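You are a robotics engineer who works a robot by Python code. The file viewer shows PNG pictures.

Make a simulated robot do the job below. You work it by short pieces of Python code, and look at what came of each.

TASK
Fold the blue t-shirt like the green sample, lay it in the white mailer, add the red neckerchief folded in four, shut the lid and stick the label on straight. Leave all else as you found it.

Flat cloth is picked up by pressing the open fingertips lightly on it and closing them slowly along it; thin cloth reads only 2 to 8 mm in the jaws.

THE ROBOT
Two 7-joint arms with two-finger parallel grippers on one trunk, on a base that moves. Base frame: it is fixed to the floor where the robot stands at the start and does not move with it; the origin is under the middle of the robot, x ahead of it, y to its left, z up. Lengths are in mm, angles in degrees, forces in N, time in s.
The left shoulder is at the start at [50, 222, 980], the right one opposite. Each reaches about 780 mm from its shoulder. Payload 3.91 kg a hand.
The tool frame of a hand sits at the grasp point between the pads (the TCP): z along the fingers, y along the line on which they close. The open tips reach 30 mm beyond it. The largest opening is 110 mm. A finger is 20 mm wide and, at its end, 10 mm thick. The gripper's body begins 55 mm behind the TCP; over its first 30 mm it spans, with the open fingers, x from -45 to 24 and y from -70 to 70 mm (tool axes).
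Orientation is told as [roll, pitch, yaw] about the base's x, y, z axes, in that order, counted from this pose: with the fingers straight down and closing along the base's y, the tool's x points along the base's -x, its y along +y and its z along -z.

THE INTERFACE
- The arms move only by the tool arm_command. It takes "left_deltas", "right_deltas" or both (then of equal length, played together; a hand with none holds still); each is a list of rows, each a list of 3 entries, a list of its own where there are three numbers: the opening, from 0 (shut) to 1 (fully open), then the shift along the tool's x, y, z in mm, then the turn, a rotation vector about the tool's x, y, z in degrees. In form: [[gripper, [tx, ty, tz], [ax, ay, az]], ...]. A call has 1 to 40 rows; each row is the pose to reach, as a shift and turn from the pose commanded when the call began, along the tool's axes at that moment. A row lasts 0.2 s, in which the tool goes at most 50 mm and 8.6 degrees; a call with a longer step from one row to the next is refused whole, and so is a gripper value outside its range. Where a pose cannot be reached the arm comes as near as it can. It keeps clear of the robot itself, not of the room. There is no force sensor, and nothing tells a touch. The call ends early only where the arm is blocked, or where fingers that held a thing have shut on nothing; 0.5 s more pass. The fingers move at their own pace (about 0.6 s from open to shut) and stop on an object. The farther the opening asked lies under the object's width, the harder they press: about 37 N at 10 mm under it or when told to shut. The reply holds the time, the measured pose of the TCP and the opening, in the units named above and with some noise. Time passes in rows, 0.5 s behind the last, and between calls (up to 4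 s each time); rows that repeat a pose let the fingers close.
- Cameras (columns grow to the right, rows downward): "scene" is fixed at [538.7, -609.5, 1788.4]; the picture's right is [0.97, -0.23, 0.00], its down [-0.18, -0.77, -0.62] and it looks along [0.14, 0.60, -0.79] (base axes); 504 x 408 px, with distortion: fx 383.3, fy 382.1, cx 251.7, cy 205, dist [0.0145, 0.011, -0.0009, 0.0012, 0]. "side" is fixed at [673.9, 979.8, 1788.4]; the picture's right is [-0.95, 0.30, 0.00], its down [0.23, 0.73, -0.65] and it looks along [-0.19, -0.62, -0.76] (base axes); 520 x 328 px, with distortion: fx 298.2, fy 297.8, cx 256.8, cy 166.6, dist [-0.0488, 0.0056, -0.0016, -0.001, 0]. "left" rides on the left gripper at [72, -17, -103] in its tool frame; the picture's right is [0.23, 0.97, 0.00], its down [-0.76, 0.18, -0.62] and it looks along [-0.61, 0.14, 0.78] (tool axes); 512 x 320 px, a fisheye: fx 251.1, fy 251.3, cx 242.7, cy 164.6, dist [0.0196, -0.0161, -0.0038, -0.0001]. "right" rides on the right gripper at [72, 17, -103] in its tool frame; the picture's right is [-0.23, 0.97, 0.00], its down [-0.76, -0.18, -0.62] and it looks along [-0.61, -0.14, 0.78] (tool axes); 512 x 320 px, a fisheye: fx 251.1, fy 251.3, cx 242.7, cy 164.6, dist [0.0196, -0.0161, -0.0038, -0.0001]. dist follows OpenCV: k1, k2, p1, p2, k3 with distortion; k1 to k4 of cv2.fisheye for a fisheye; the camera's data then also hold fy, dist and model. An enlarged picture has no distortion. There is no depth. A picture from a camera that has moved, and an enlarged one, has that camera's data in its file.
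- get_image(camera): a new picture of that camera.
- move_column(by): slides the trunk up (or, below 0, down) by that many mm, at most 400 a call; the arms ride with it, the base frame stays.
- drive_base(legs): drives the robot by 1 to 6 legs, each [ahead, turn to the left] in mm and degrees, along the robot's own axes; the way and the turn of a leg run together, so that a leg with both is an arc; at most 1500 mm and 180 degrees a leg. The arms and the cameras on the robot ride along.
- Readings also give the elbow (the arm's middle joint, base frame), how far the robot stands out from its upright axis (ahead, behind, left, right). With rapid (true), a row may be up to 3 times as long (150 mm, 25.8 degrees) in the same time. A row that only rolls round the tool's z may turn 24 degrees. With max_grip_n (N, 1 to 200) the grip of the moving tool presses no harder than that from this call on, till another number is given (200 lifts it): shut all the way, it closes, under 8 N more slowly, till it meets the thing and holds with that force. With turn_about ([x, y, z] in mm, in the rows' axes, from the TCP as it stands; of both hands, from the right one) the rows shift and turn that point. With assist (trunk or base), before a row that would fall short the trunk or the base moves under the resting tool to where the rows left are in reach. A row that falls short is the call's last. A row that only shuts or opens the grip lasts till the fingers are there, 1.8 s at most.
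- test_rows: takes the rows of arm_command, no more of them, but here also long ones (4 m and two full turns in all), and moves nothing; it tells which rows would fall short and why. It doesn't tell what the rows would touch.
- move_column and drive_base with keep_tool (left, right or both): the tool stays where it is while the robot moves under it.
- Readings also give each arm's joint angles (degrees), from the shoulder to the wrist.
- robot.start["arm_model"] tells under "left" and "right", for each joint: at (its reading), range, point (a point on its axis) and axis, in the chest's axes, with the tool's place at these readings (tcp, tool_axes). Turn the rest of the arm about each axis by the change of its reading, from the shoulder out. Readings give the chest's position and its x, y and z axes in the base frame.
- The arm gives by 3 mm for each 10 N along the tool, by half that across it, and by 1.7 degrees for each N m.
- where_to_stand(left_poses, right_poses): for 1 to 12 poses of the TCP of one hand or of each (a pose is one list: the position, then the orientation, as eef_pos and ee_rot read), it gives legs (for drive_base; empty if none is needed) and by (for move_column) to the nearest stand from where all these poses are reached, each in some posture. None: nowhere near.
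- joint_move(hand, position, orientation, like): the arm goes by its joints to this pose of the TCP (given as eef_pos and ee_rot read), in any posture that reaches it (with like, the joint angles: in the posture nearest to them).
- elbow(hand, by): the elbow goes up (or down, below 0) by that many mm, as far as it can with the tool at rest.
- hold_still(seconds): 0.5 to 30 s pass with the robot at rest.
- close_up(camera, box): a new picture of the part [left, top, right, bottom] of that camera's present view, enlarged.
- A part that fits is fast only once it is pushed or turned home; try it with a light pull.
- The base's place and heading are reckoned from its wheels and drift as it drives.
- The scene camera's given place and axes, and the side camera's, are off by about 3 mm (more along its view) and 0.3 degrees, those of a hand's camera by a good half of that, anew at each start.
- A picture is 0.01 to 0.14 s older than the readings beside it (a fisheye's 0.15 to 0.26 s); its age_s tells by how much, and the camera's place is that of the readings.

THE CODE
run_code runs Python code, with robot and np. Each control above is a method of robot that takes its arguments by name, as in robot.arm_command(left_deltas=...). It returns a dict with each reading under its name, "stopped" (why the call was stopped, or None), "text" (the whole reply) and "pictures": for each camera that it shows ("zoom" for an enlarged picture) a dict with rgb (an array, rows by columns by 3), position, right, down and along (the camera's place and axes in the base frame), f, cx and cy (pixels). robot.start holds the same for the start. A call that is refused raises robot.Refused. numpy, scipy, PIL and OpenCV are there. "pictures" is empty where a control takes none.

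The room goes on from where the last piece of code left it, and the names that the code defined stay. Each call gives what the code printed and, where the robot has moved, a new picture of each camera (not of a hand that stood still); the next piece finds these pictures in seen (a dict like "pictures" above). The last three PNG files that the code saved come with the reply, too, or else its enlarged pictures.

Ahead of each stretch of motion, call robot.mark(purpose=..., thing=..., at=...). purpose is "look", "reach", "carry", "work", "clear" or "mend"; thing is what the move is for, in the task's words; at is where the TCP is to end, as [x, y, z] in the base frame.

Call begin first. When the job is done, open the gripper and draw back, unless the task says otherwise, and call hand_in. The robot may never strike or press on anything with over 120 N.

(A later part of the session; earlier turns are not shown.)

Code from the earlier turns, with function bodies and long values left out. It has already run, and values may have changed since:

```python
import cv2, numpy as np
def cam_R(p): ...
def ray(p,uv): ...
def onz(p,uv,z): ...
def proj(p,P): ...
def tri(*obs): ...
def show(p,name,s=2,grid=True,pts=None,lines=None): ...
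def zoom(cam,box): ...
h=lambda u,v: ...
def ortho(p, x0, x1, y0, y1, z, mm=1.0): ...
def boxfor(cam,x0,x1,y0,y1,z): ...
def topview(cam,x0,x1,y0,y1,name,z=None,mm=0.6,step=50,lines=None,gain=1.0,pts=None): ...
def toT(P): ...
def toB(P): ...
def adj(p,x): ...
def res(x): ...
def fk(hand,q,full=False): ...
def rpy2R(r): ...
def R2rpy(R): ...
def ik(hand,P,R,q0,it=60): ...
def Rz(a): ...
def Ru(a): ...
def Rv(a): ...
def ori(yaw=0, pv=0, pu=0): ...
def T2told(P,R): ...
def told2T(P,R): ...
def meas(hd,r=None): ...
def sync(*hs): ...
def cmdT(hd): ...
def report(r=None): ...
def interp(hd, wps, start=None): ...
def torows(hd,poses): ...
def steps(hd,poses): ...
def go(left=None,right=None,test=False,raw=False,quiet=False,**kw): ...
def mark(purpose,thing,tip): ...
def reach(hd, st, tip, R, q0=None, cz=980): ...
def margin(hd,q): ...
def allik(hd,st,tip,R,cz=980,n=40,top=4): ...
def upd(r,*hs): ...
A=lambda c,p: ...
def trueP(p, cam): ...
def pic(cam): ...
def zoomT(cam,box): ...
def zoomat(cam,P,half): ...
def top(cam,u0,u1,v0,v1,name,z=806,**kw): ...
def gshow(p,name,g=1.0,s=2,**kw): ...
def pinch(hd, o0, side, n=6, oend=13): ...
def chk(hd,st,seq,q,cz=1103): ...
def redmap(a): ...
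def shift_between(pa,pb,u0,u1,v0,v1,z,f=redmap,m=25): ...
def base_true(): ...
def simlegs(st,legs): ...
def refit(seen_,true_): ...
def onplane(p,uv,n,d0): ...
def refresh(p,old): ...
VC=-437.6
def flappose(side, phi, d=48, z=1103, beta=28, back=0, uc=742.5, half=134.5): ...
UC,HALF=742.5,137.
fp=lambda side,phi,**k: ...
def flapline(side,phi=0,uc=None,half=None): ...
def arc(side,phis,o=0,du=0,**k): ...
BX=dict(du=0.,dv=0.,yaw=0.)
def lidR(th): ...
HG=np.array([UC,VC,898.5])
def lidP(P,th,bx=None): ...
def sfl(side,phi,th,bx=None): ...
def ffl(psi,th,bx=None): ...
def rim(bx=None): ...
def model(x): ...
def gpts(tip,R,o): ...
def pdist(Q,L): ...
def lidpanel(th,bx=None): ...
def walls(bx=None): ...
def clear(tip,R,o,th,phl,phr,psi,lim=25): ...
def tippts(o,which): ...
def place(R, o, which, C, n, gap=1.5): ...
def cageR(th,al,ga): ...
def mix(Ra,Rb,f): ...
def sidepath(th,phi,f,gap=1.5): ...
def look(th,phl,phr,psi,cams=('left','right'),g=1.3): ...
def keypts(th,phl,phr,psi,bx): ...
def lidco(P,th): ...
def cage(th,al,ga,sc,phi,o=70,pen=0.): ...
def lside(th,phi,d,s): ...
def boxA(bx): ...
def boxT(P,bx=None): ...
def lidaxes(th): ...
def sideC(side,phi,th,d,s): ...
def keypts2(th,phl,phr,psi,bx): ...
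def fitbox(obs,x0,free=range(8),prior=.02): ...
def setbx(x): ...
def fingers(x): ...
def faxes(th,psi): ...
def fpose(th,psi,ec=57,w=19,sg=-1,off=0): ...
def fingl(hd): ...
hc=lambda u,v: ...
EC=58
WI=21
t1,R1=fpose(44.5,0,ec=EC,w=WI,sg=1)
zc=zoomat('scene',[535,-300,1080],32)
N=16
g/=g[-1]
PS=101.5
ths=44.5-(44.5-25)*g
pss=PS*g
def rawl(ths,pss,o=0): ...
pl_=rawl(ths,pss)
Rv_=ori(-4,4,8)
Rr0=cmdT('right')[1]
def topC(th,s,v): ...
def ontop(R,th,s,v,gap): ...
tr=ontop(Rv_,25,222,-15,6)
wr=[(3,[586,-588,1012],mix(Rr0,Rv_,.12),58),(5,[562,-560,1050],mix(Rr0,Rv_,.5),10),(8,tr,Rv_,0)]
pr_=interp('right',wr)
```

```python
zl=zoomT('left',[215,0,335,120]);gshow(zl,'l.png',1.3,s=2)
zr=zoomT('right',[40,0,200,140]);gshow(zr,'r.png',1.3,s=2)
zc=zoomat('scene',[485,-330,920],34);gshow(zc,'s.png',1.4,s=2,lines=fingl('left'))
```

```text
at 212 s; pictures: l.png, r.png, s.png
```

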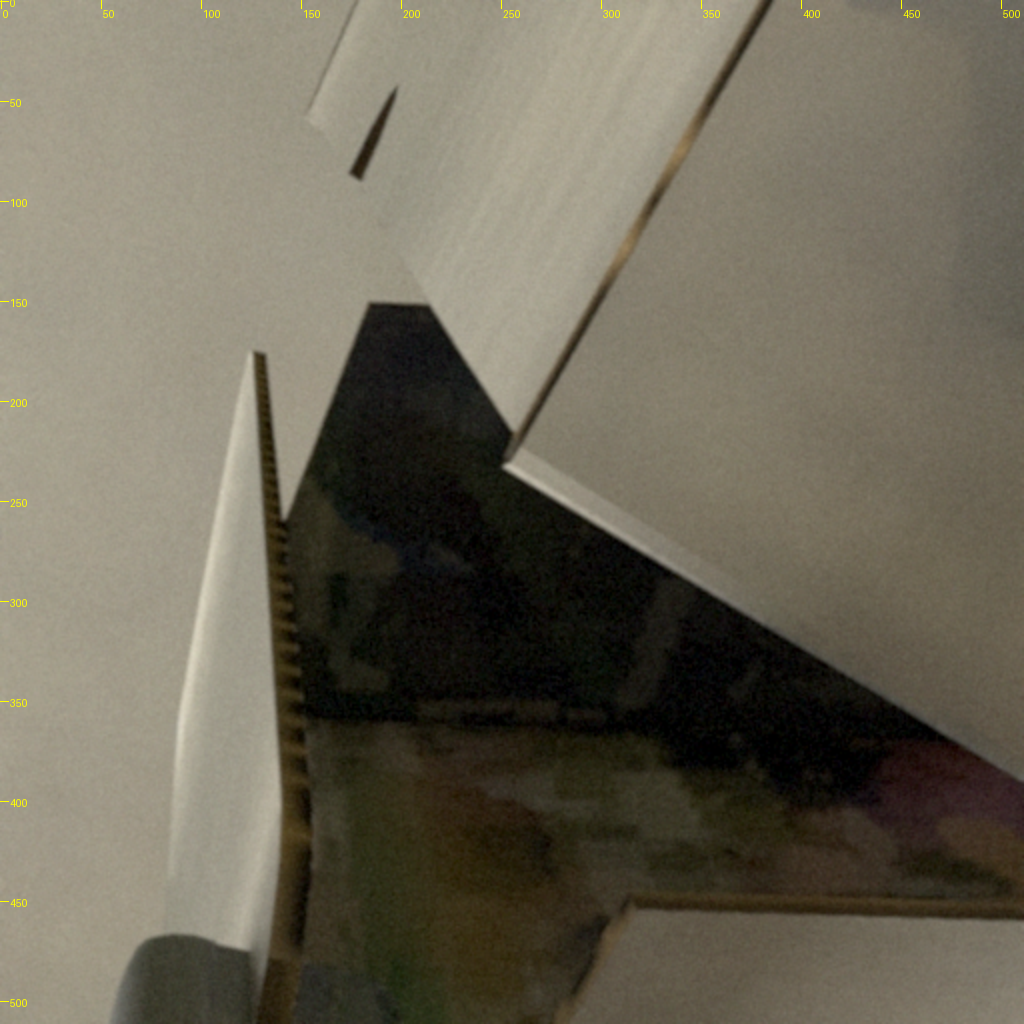

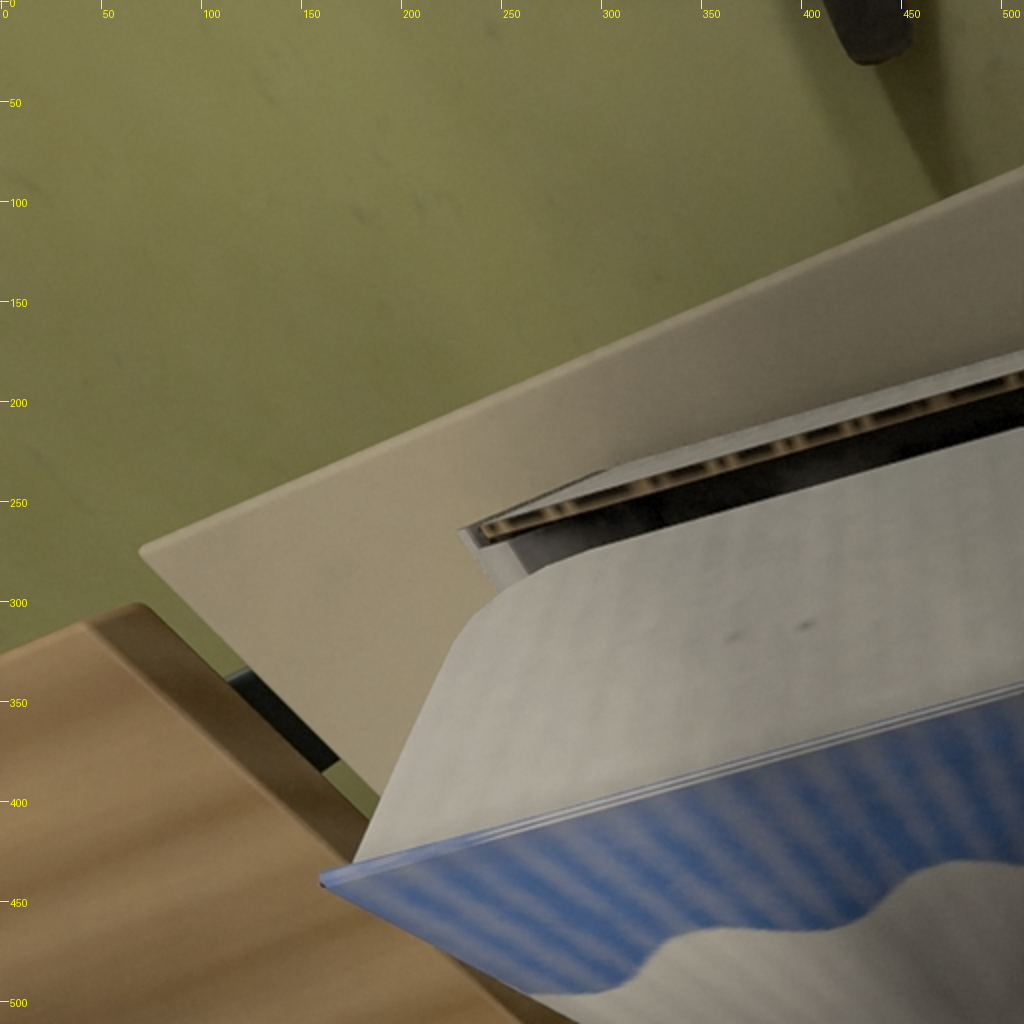

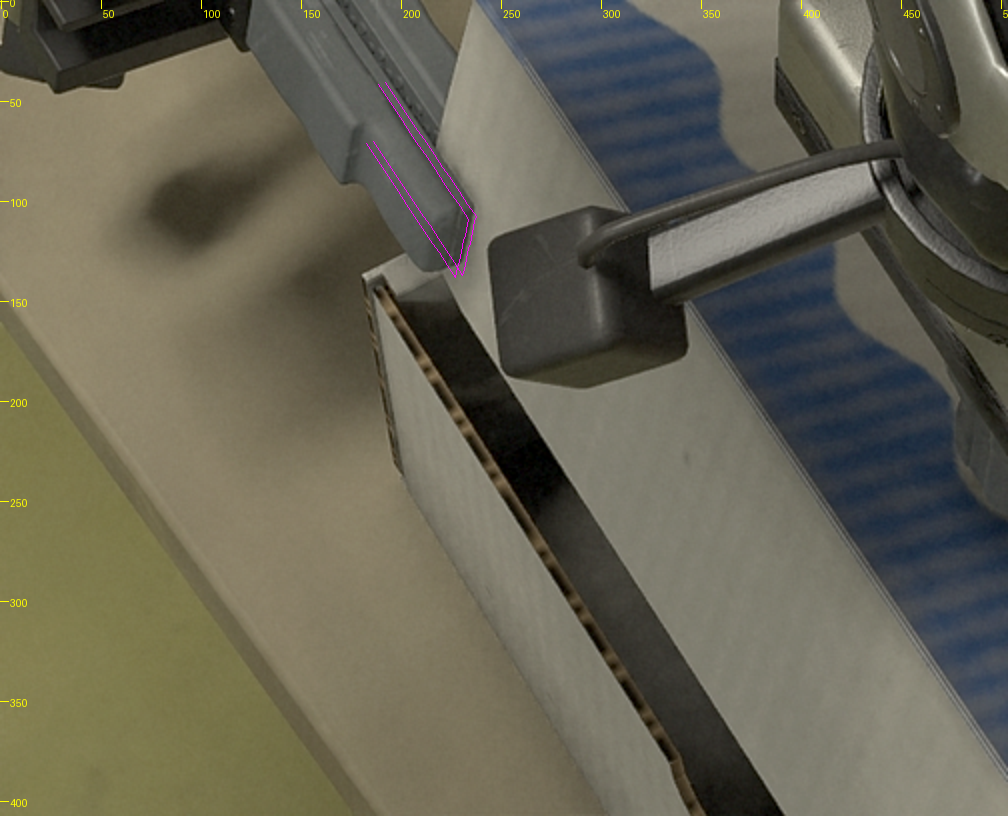

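```python
A=Rz(BX['yaw']);c0=boxT([[612,VC,0]])[0]
tobox=lambda Q:(np.atleast_2d(Q)-c0)@A+[612,VC,0]
O,e,n,v=faxes(25,PS);print('model flap edge',tobox(O+81.5*e).round(1))
print('FL tri',tobox(tri((zl,h(503,466)),(zc,h(363-4,273+5)))[0]).round(1),'left cam on z896.5',tobox(onz(zl,[h(503,466),h(1020,781),h(309,120)],896.5)).round(1))
print('right cam wall inner edge',tobox(onz(zr,[h(490,540),h(1020,387),h(457,530)],896.5)).round(1))
zt=(O+81.5*e)[2]
print('right cam flap edge',tobox(onz(zr,[h(600,547),h(1020,427)],zt)).round(1), 'crease',tobox(onz(zr,[h(400,858),h(1020,687)],O[2])).round(1),tobox(O).round(1))
print('left cam flap edge',tobox(onz(zl,[h(252,352)],zt)).round(1))
print('scene wall',tobox(onz(zc,[h(386,290),h(660,720)],896.5)).round(1),'flap',tobox(onz(zc,[h(455,293),h(783,812)],zt)).round(1))
```

```text
model flap edge [[ 492.8 -437.6  926.8]]
FL tri [[ 486.3 -284.2  894.9]] left cam on z896.5 [[ 489.1 -300.2  896.5]
 [ 529.7 -296.2  896.5]
 [ 487.5 -690.5  896.5]]
right cam wall inner edge [[ 483.2 -579.9  896.5]
 [ 485.2 -457.2  896.5]
 [ 479.8 -585.   896.5]]
right cam flap edge [[ 487.6 -545.9  926.8]
 [ 489.2 -459.2  926.8]] crease [[ 509.1 -563.4 1006.1]
 [ 511.1 -468.6 1006.1]] [[ 511.8 -437.6 1006.1]]
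left cam flap edge [[ 487.  -526.5  926.8]]
scene wall [[ 490.3 -290.8  896.5]
 [ 489.1 -413.4  896.5]] flap [[ 496.2 -316.6  926.8]
 [ 493.4 -456.8  926.8]]
at 212 s; pictures: none, as the robot has not moved
```

```python
P,R=meas('left')
for zz in(3,6,9):
    Q=onplane(zl,[h(632,900),h(606,930),h(558,1020),h(1020,910)],R[:,2],(P+zz*R[:,2])@R[:,2]);T_=(Q-P)@R
    a,b=np.polyfit(T_[:3,0],T_[:3,1],1);print(zz,T_[:,:2].round(1).tolist(),'y at x=-10:',round(a*-10+b,1),'slope deg',np.degrees(np.arctan(a)).round(1),'free edge dir',np.degrees(np.arctan2(*(T_[3]-T_[0])[[0,1]])).round(1))
```

```text
3 [[31.6, 20.6], [29.1, 19.7], [21.6, 18.8], [37.0, 47.3]] y at x=-10: 13.4 slope deg 9.6 free edge dir 11.5
6 [[30.4, 21.7], [27.8, 20.7], [20.2, 19.8], [36.0, 49.1]] y at x=-10: 14.6 slope deg 9.6 free edge dir 11.5
9 [[29.3, 22.7], [26.6, 21.7], [18.7, 20.8], [35.0, 50.9]] y at x=-10: 15.8 slope deg 9.6 free edge dir 11.5
at 212 s; pictures: none, as the robot has not moved
```

```python
PS=103.5
ths=[23.5,20.5,18,16.5,15.8];pss=[102.5,PS,PS,PS,PS];gaps=[9,7,5,3,1.5]
pl_=rawl(ths,pss);pr_=[]
for th,g_ in zip(ths,gaps):
    t=ontop(Rv_,th,222,-15,g_);pr_.append((t-30*Rv_[:,2],Rv_,0))
mark('work','front flap of the lid',pl_[-1][0])
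go(left=pl_,right=pr_,raw=True)
look(15.8,89,89,PS,g=1.1)
zc=zoomat('scene',[485,-330,920],34);gshow(zc,'s.png',1.4,s=2,lines=fingl('left'))
```

```text
left T [ 490.5 -277.2  911. ] tip [ 488.4 -307.2  911.2] err [-0.  -0.2  1.2] 0.4 w 1.8 q [  -4.   32.  -37.  103.  120.  -55. -100.] elb [314.  89. 976.]
right T [ 513.2 -445.   997. ] tip [ 515.2 -440.8  967.4] err [ 0.1 -0.8  1. ] 0.1 w 0.0 q [  89.   58. -102.  139.   77.  -74.   86.] elb [ 480. -745. 1228.]
t 213.5 stopped None base [ 258.9 -277.1] -0.7 chest z 1236.5
at 214 s; pictures: scene, right, left, side, l.png, r.png, s.png
```

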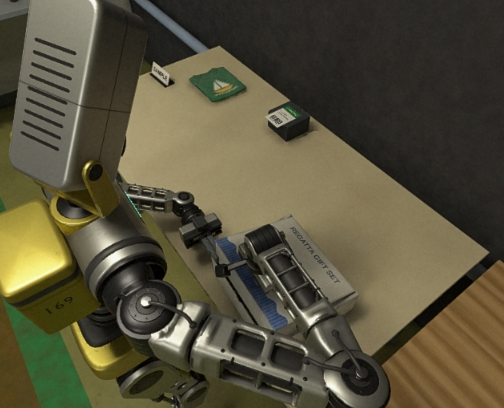

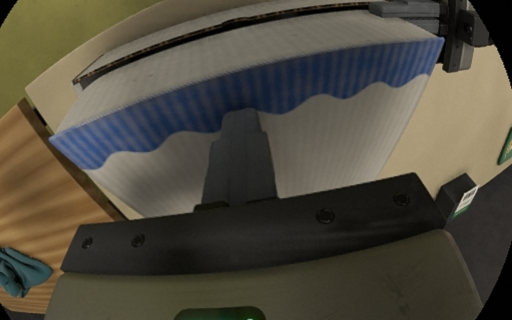

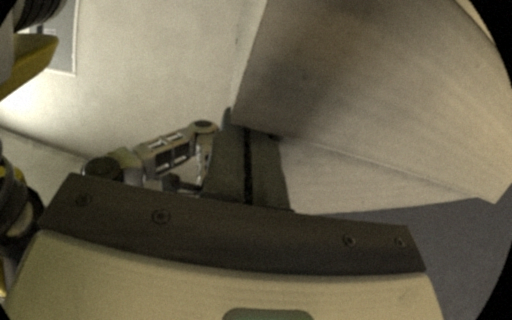

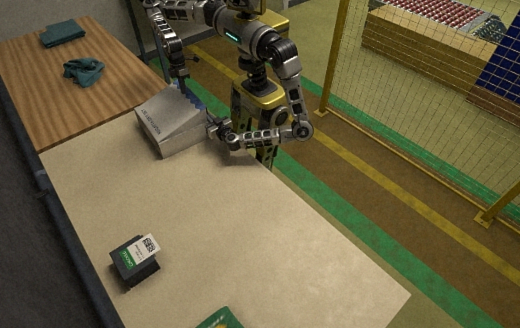

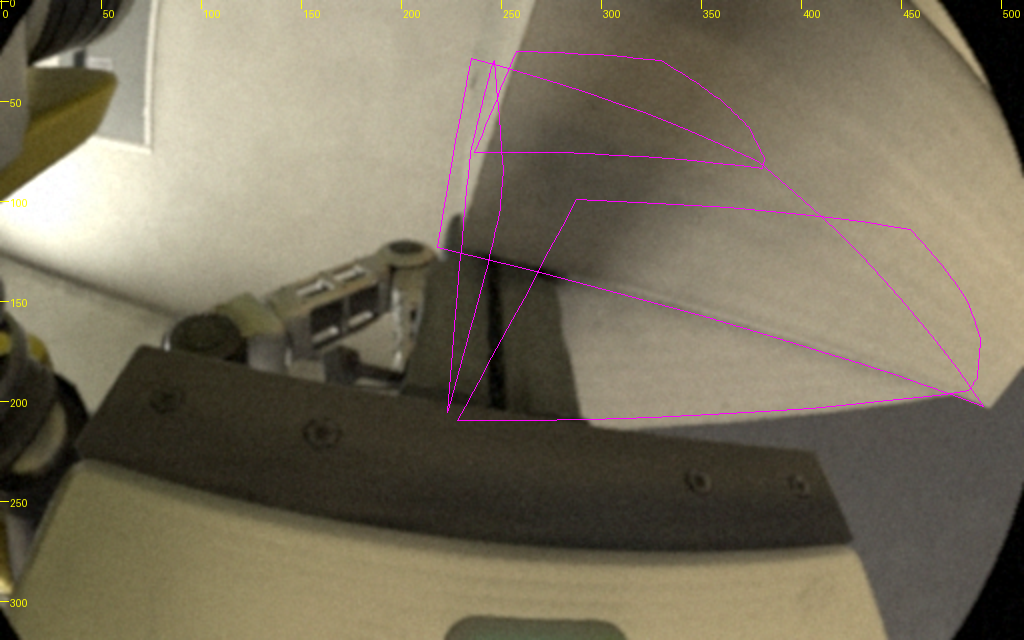

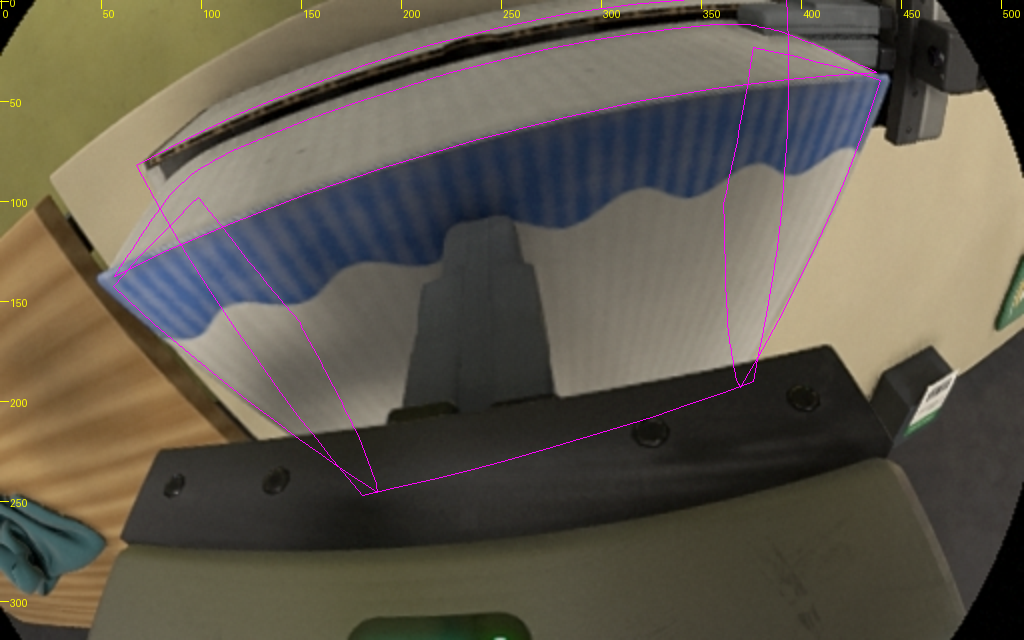

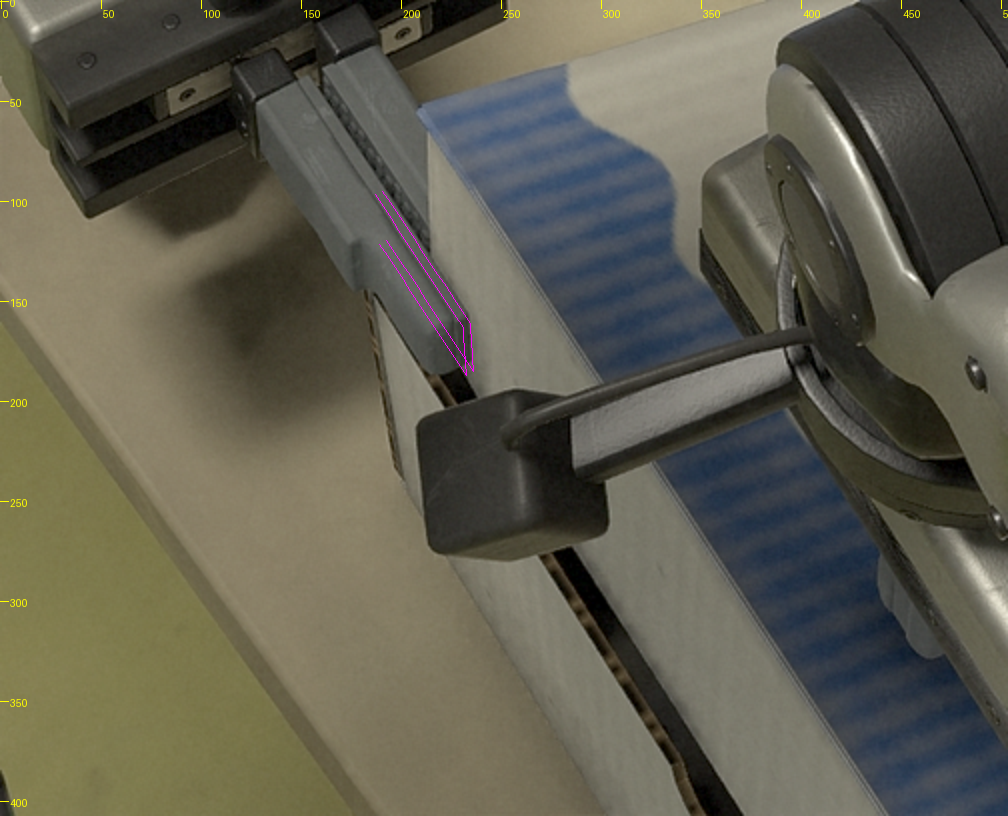

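```python
t0,R0l=fpose(15.8,PS,ec=EC,w=WI,sg=1)
t_a,_=fpose(15.8,PS,ec=EC,w=WI-2,sg=1,off=3);t_b,_=fpose(15.8,PS,ec=EC-2,w=-8,sg=1,off=3);t_c,_=fpose(15.8,PS,ec=EC-14,w=-42,sg=1,off=3)
mark('clear','front flap of the lid',t_c)
go(left=[(1,t_a,R0l,11),(2,t_b,R0l,11),(2,t_c,R0l,11)],right=[(1,ontop(Rv_,15.8,222,-15,-1.5),Rv_,0),(4,ontop(Rv_,15.3,222,-15,-1.5),Rv_,0)])
gshow(pic('right'),'r.png',1.1)
zc=zoomat('scene',[520,-400,920],60);gshow(zc,'s.png',1.3,s=2)
gshow(pic('left'),'l.png',1.1)
```

```text
left T [ 492.1 -213.8  924.8] tip [ 490.  -243.7  924.7] err [-0.3  0.2  0.8] 0.2 w 10.9 q [  -8.   40.  -29.  105.  127.  -61. -101.] elb [ 299.  126. 1001.]
right T [ 511.8 -444.6  993.7] tip [ 513.9 -440.4  964.1] err [ 0.2 -0.4  2.6] 0.1 w 0.0 q [  88.   58. -102.  139.   76.  -73.   86.] elb [ 480. -744. 1226.]
t 214.9 stopped None base [ 258.9 -277.1] -0.7 chest z 1236.5
at 215 s; pictures: scene, right, left, side, r.png, s.png, l.png
```

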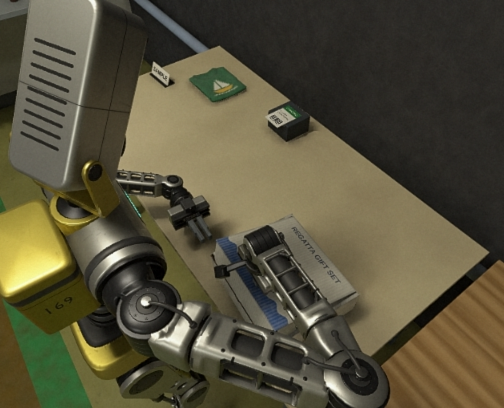

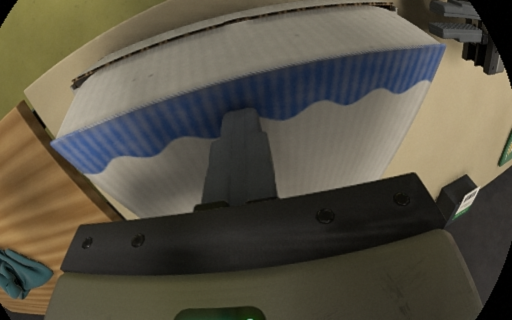

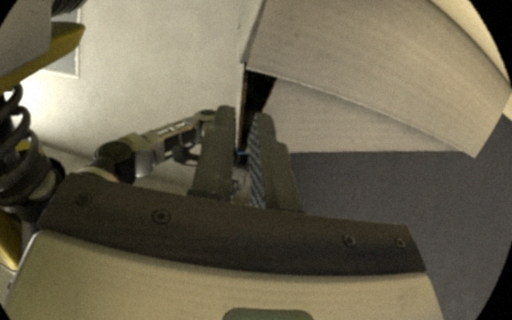

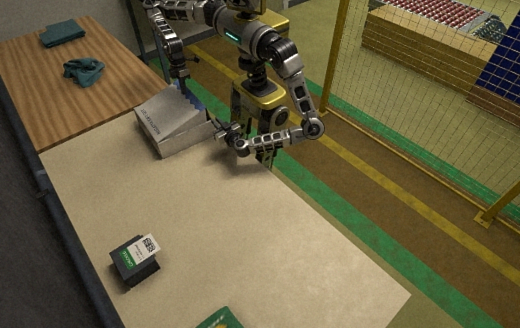

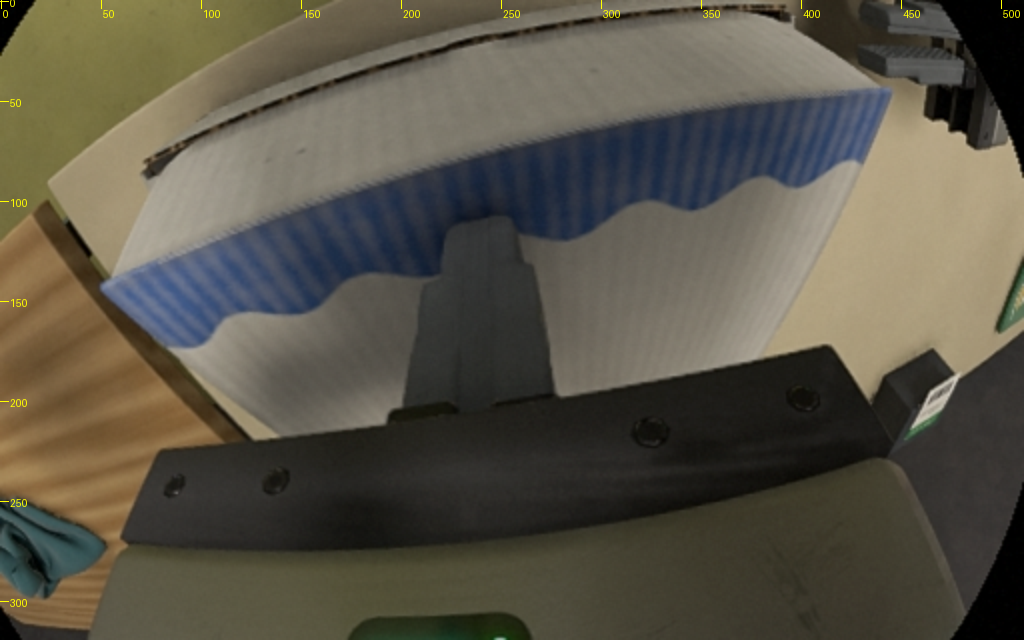

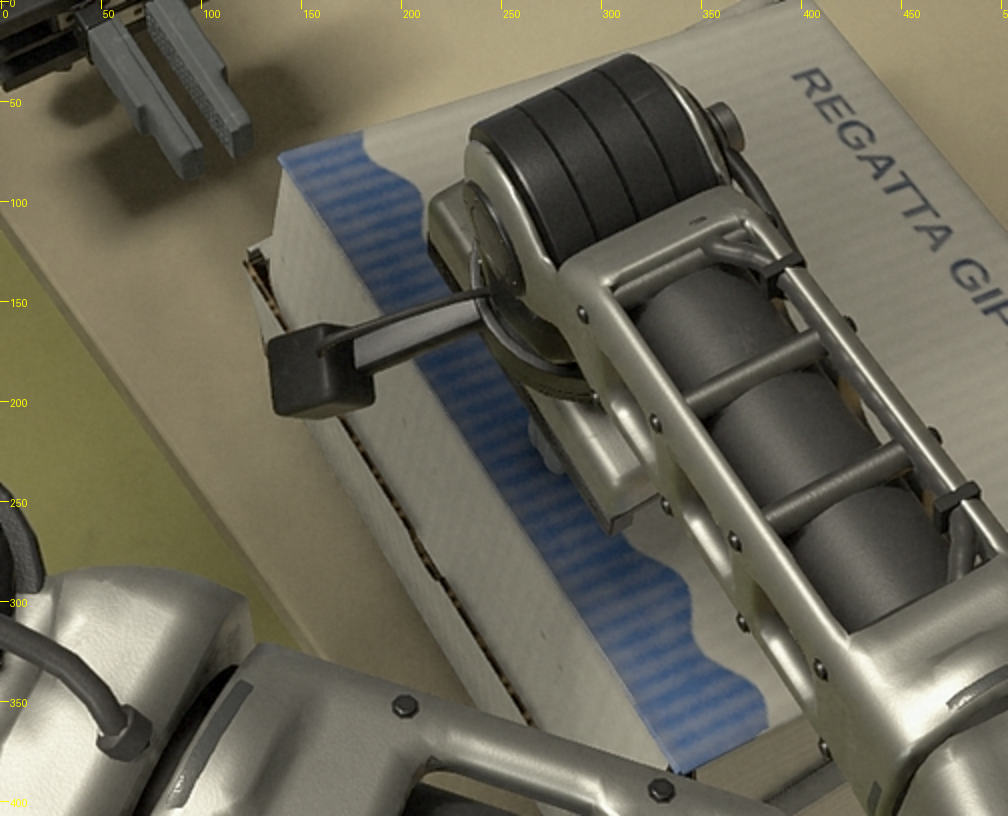

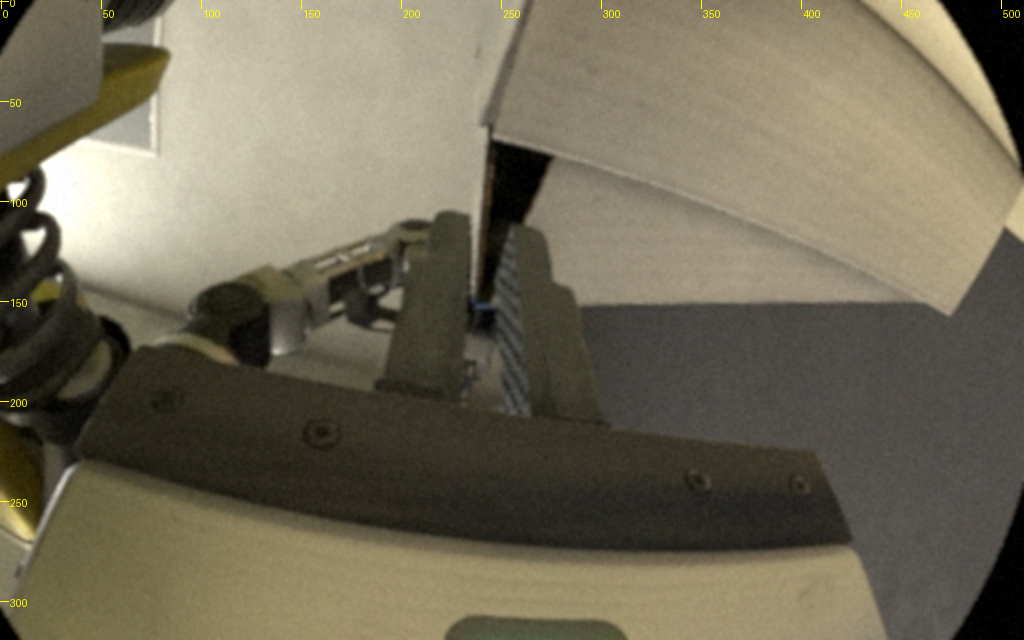

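```python
wr=[(2,ontop(Rv_,8,223,-15,-1.5),Rv_,0),(3,ontop(Rv_,0,224,-15,-1.5),Rv_,0)]
print(wr[-1][1])
mark('work','lid of the mailer',wr[-1][1])
go(right=wr)
look(0,90,90,90,g=1.1)
```

```text
[ 502.7 -439.2  900.5]
left T [ 492.4 -214.4  924.6] tip [ 490.3 -244.3  924.6] err [ 0.  -0.4  0.6] 0.1 w 10.9 q [  -8.   40.  -29.  105.  127.  -61. -101.] elb [ 299.  125. 1001.]
right T [ 499.9 -444.3  931.7] tip [ 502.  -440.   902.1] err [-0.7 -0.9  1.5] 0.2 w 0.0 q [  80.   56. -110.  137.   62.  -67.   89.] elb [ 482. -739. 1198.]
t 216.3 stopped None base [ 258.9 -277.1] -0.7 chest z 1236.4
at 216 s; pictures: scene, right, side, s.png, l.png, r.png
```

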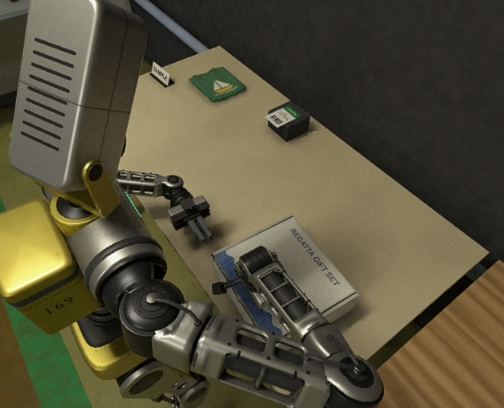

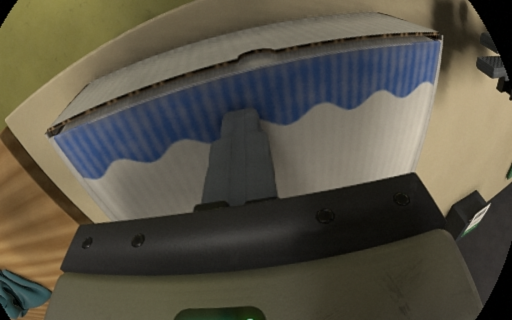

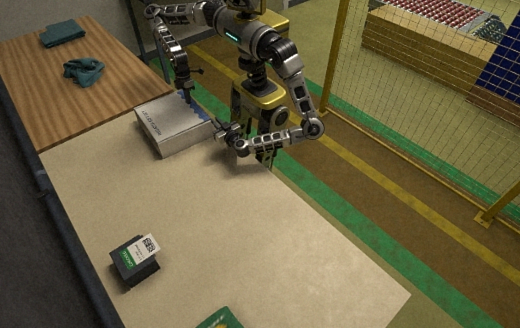

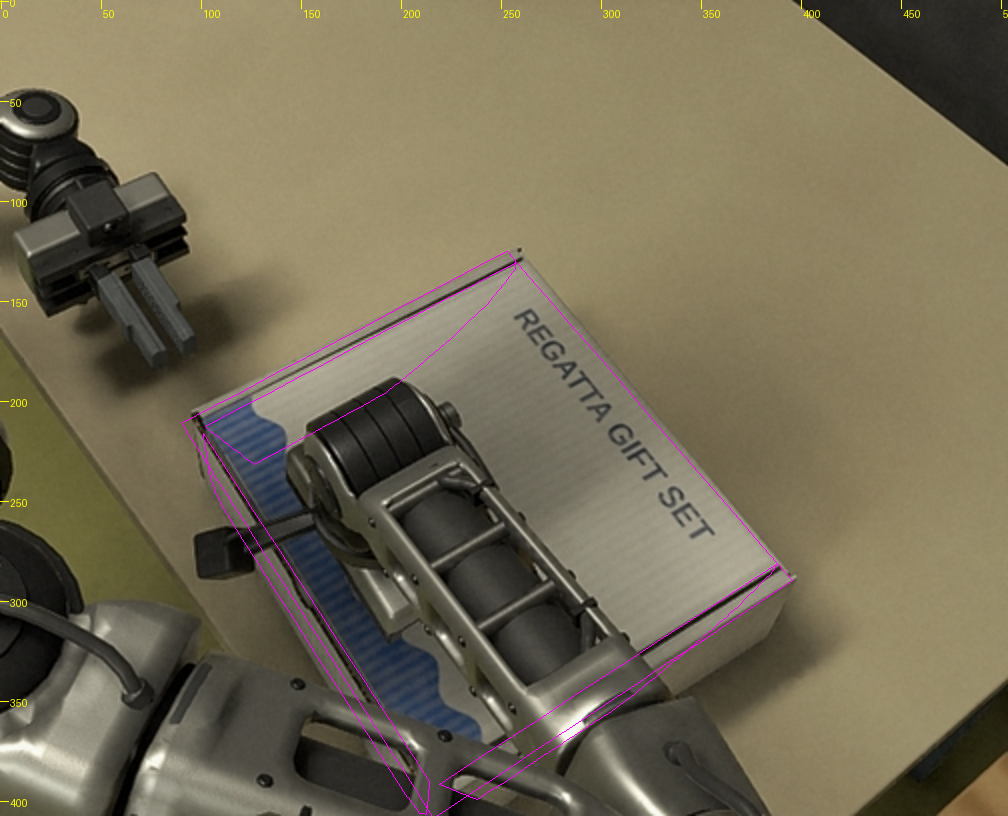

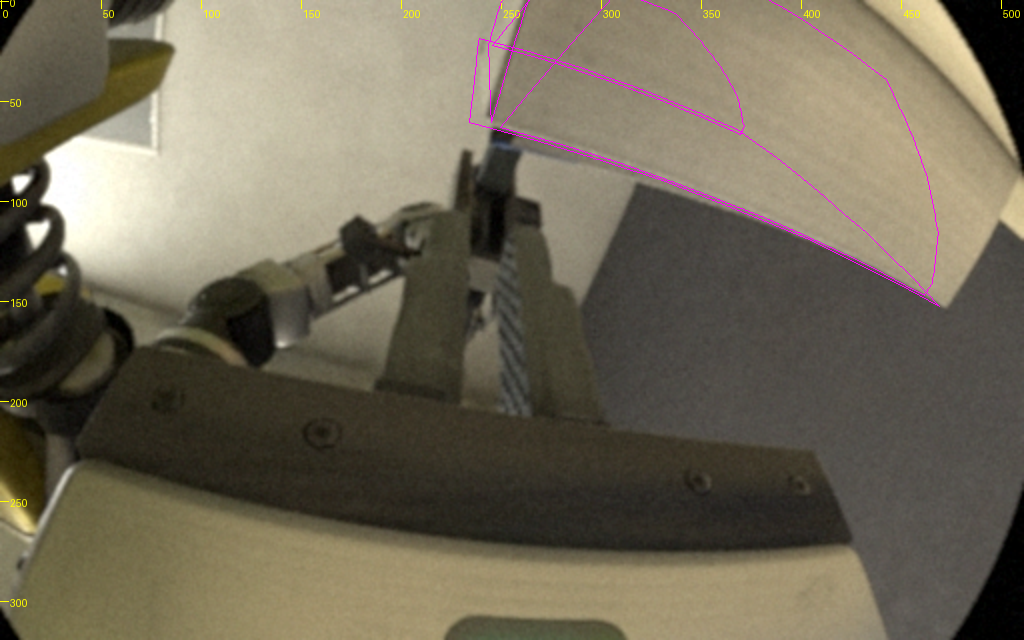

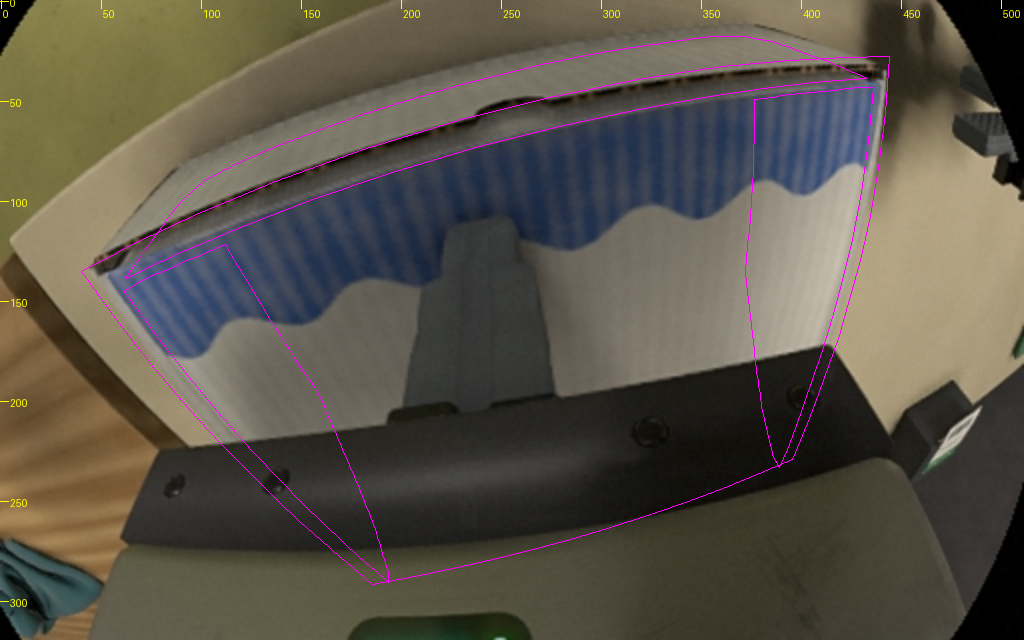

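```python
zl=zoomT('left',[230,20,480,190]);gshow(zl,'l.png',1.0,s=2)
zs=zoomat('side',[560,-330,880],30);gshow(zs,'s.png',1.2,s=2)
zr=zoomT('right',[200,10,320,130]);gshow(zr,'r.png',1.3,s=2)
```

```text
at 216 s; pictures: l.png, s.png, r.png
```

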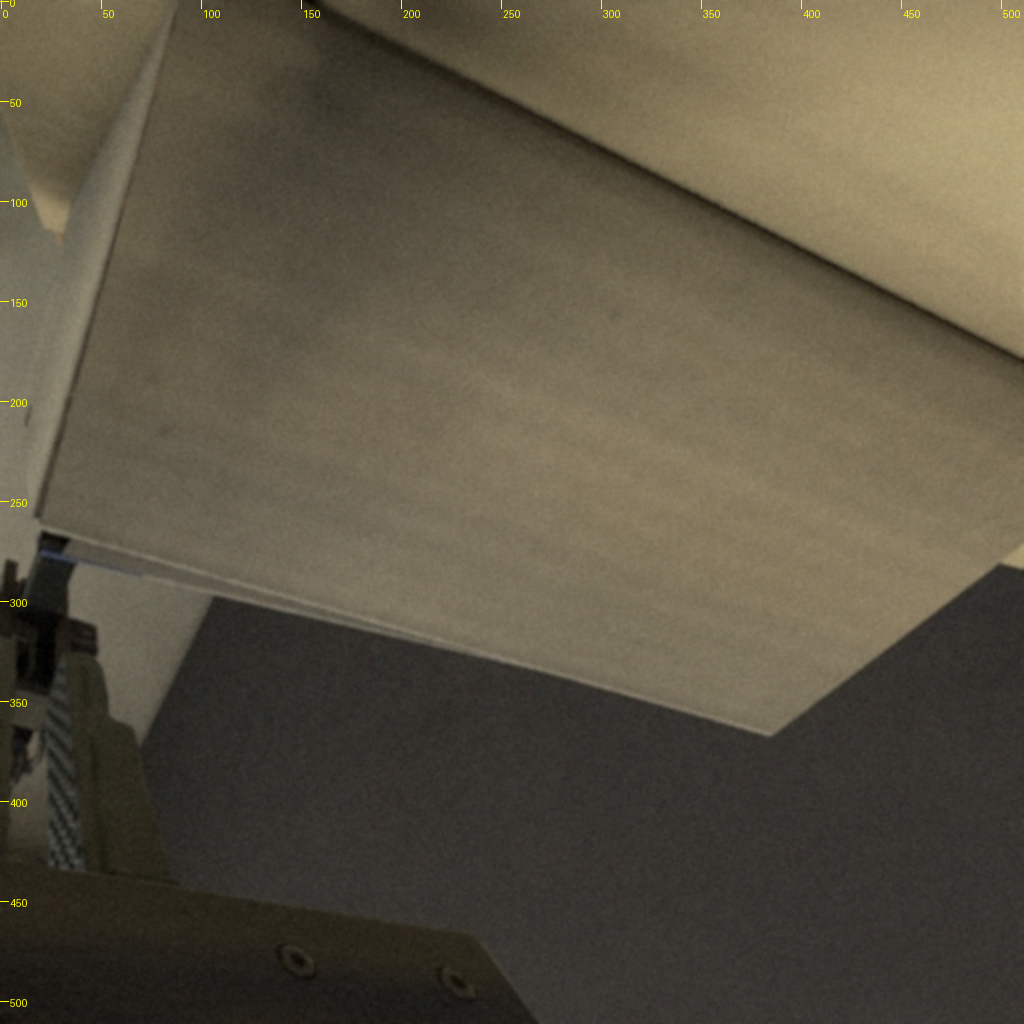

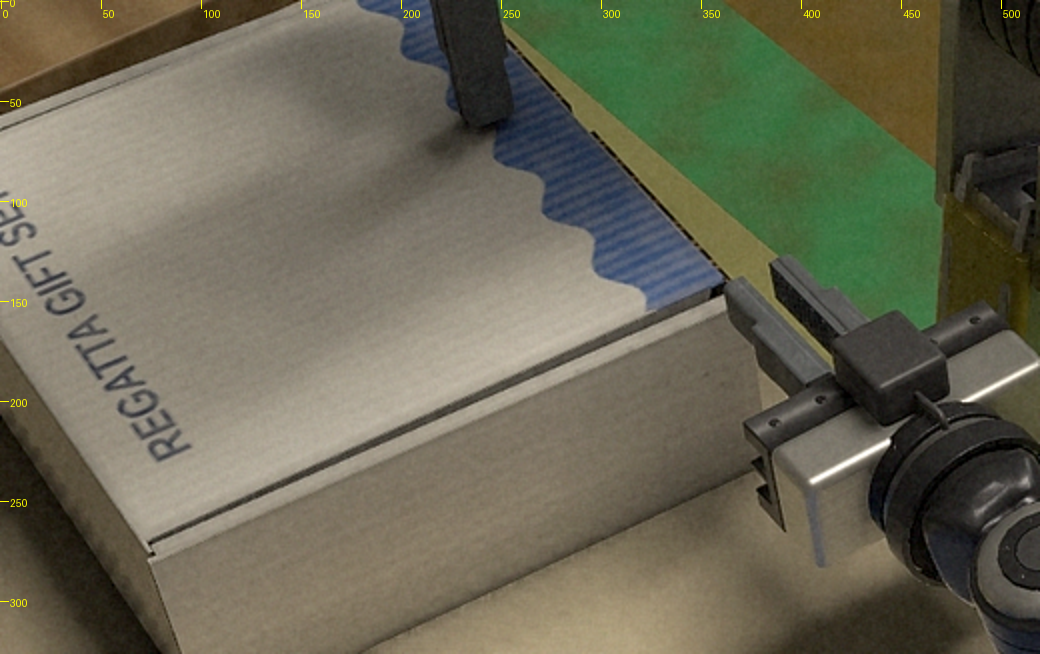

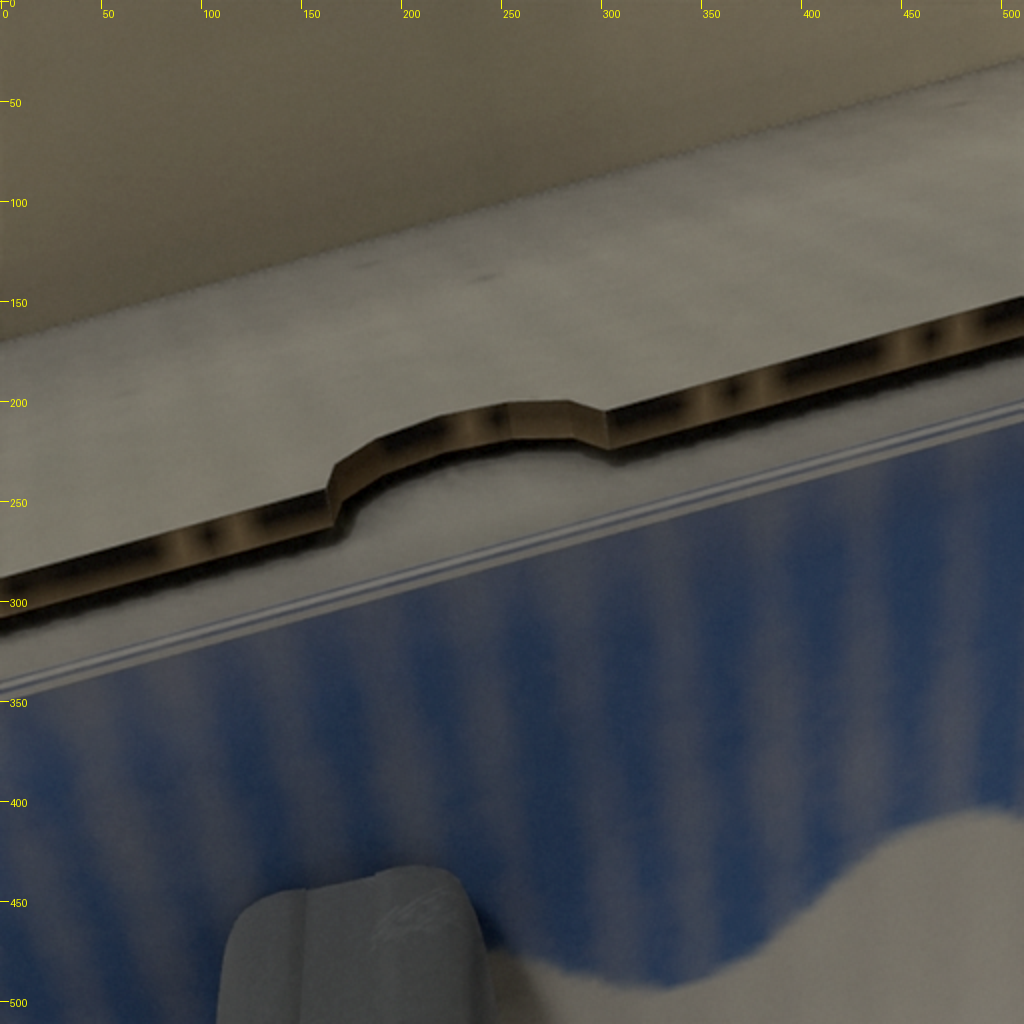

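```python
s_,d_,v_=lidaxes(0);wl_=boxT([[612,-288,0]])[0];ll_=boxT([[612,VC+HALF+1.5,0]])[0]
Qr=tobox(onplane(zl,[h(38,528),h(770,737),h(320,5),h(1020,360)],v_,wl_@v_));Ql=tobox(onplane(zl,[h(45,558),h(213,597),h(430,645)],v_,ll_@v_))
print(Qr.round(1),Ql.round(1))
print('rim slope',np.degrees(np.arctan2(Qr[0,2]-Qr[1,2],Qr[1,0]-Qr[0,0])),'lid slope',np.degrees(np.arctan2(Ql[0,2]-Ql[2,2],Ql[2,0]-Ql[0,0])))
```

```text
[[ 487.  -288.   895.5]
 [ 752.3 -288.   895.2]
 [ 511.5 -288.   797.5]
 [ 697.2 -288.   799.6]] [[ 492.3 -299.1  906.1]
 [ 546.6 -299.1  903.8]
 [ 623.6 -299.1  899.8]]
rim slope 0.060744993388561715 lid slope 2.762249445888951
at 216 s; pictures: none, as the robot has not moved
```

```python
t=cmdT('right')[0]+30*Rv_[:,2]
mark('work','lid of the mailer',t-[0,0,11])
go(right=[(2,t-[0,0,11],Rv_,0)])
zl=zoomT('left',[230,20,480,190]);gshow(zl,'l.png',1.0,s=2)
zs=zoomat('side',[560,-330,880],30);gshow(zs,'s.png',1.2,s=2)
zr=zoomT('right',[200,10,320,130]);gshow(zr,'r.png',1.3,s=2)
```

```text
left T [ 492.3 -214.5  924.6] tip [ 490.2 -244.4  924.6] err [-0.  -0.5  0.6] 0.1 w 10.9 q [  -8.   40.  -29.  105.  127.  -61. -101.] elb [ 299.  125. 1001.]
right T [ 499.9 -444.2  921.1] tip [ 501.9 -440.   891.5] err [-0.7 -0.9  1.9] 0.2 w 0.0 q [  78.   55. -110.  136.   60.  -66.   89.] elb [ 483. -737. 1193.]
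t 217.0 stopped None base [ 259.  -277.1] -0.7 chest z 1236.4
at 217 s; pictures: scene, right, side, l.png, s.png, r.png
```

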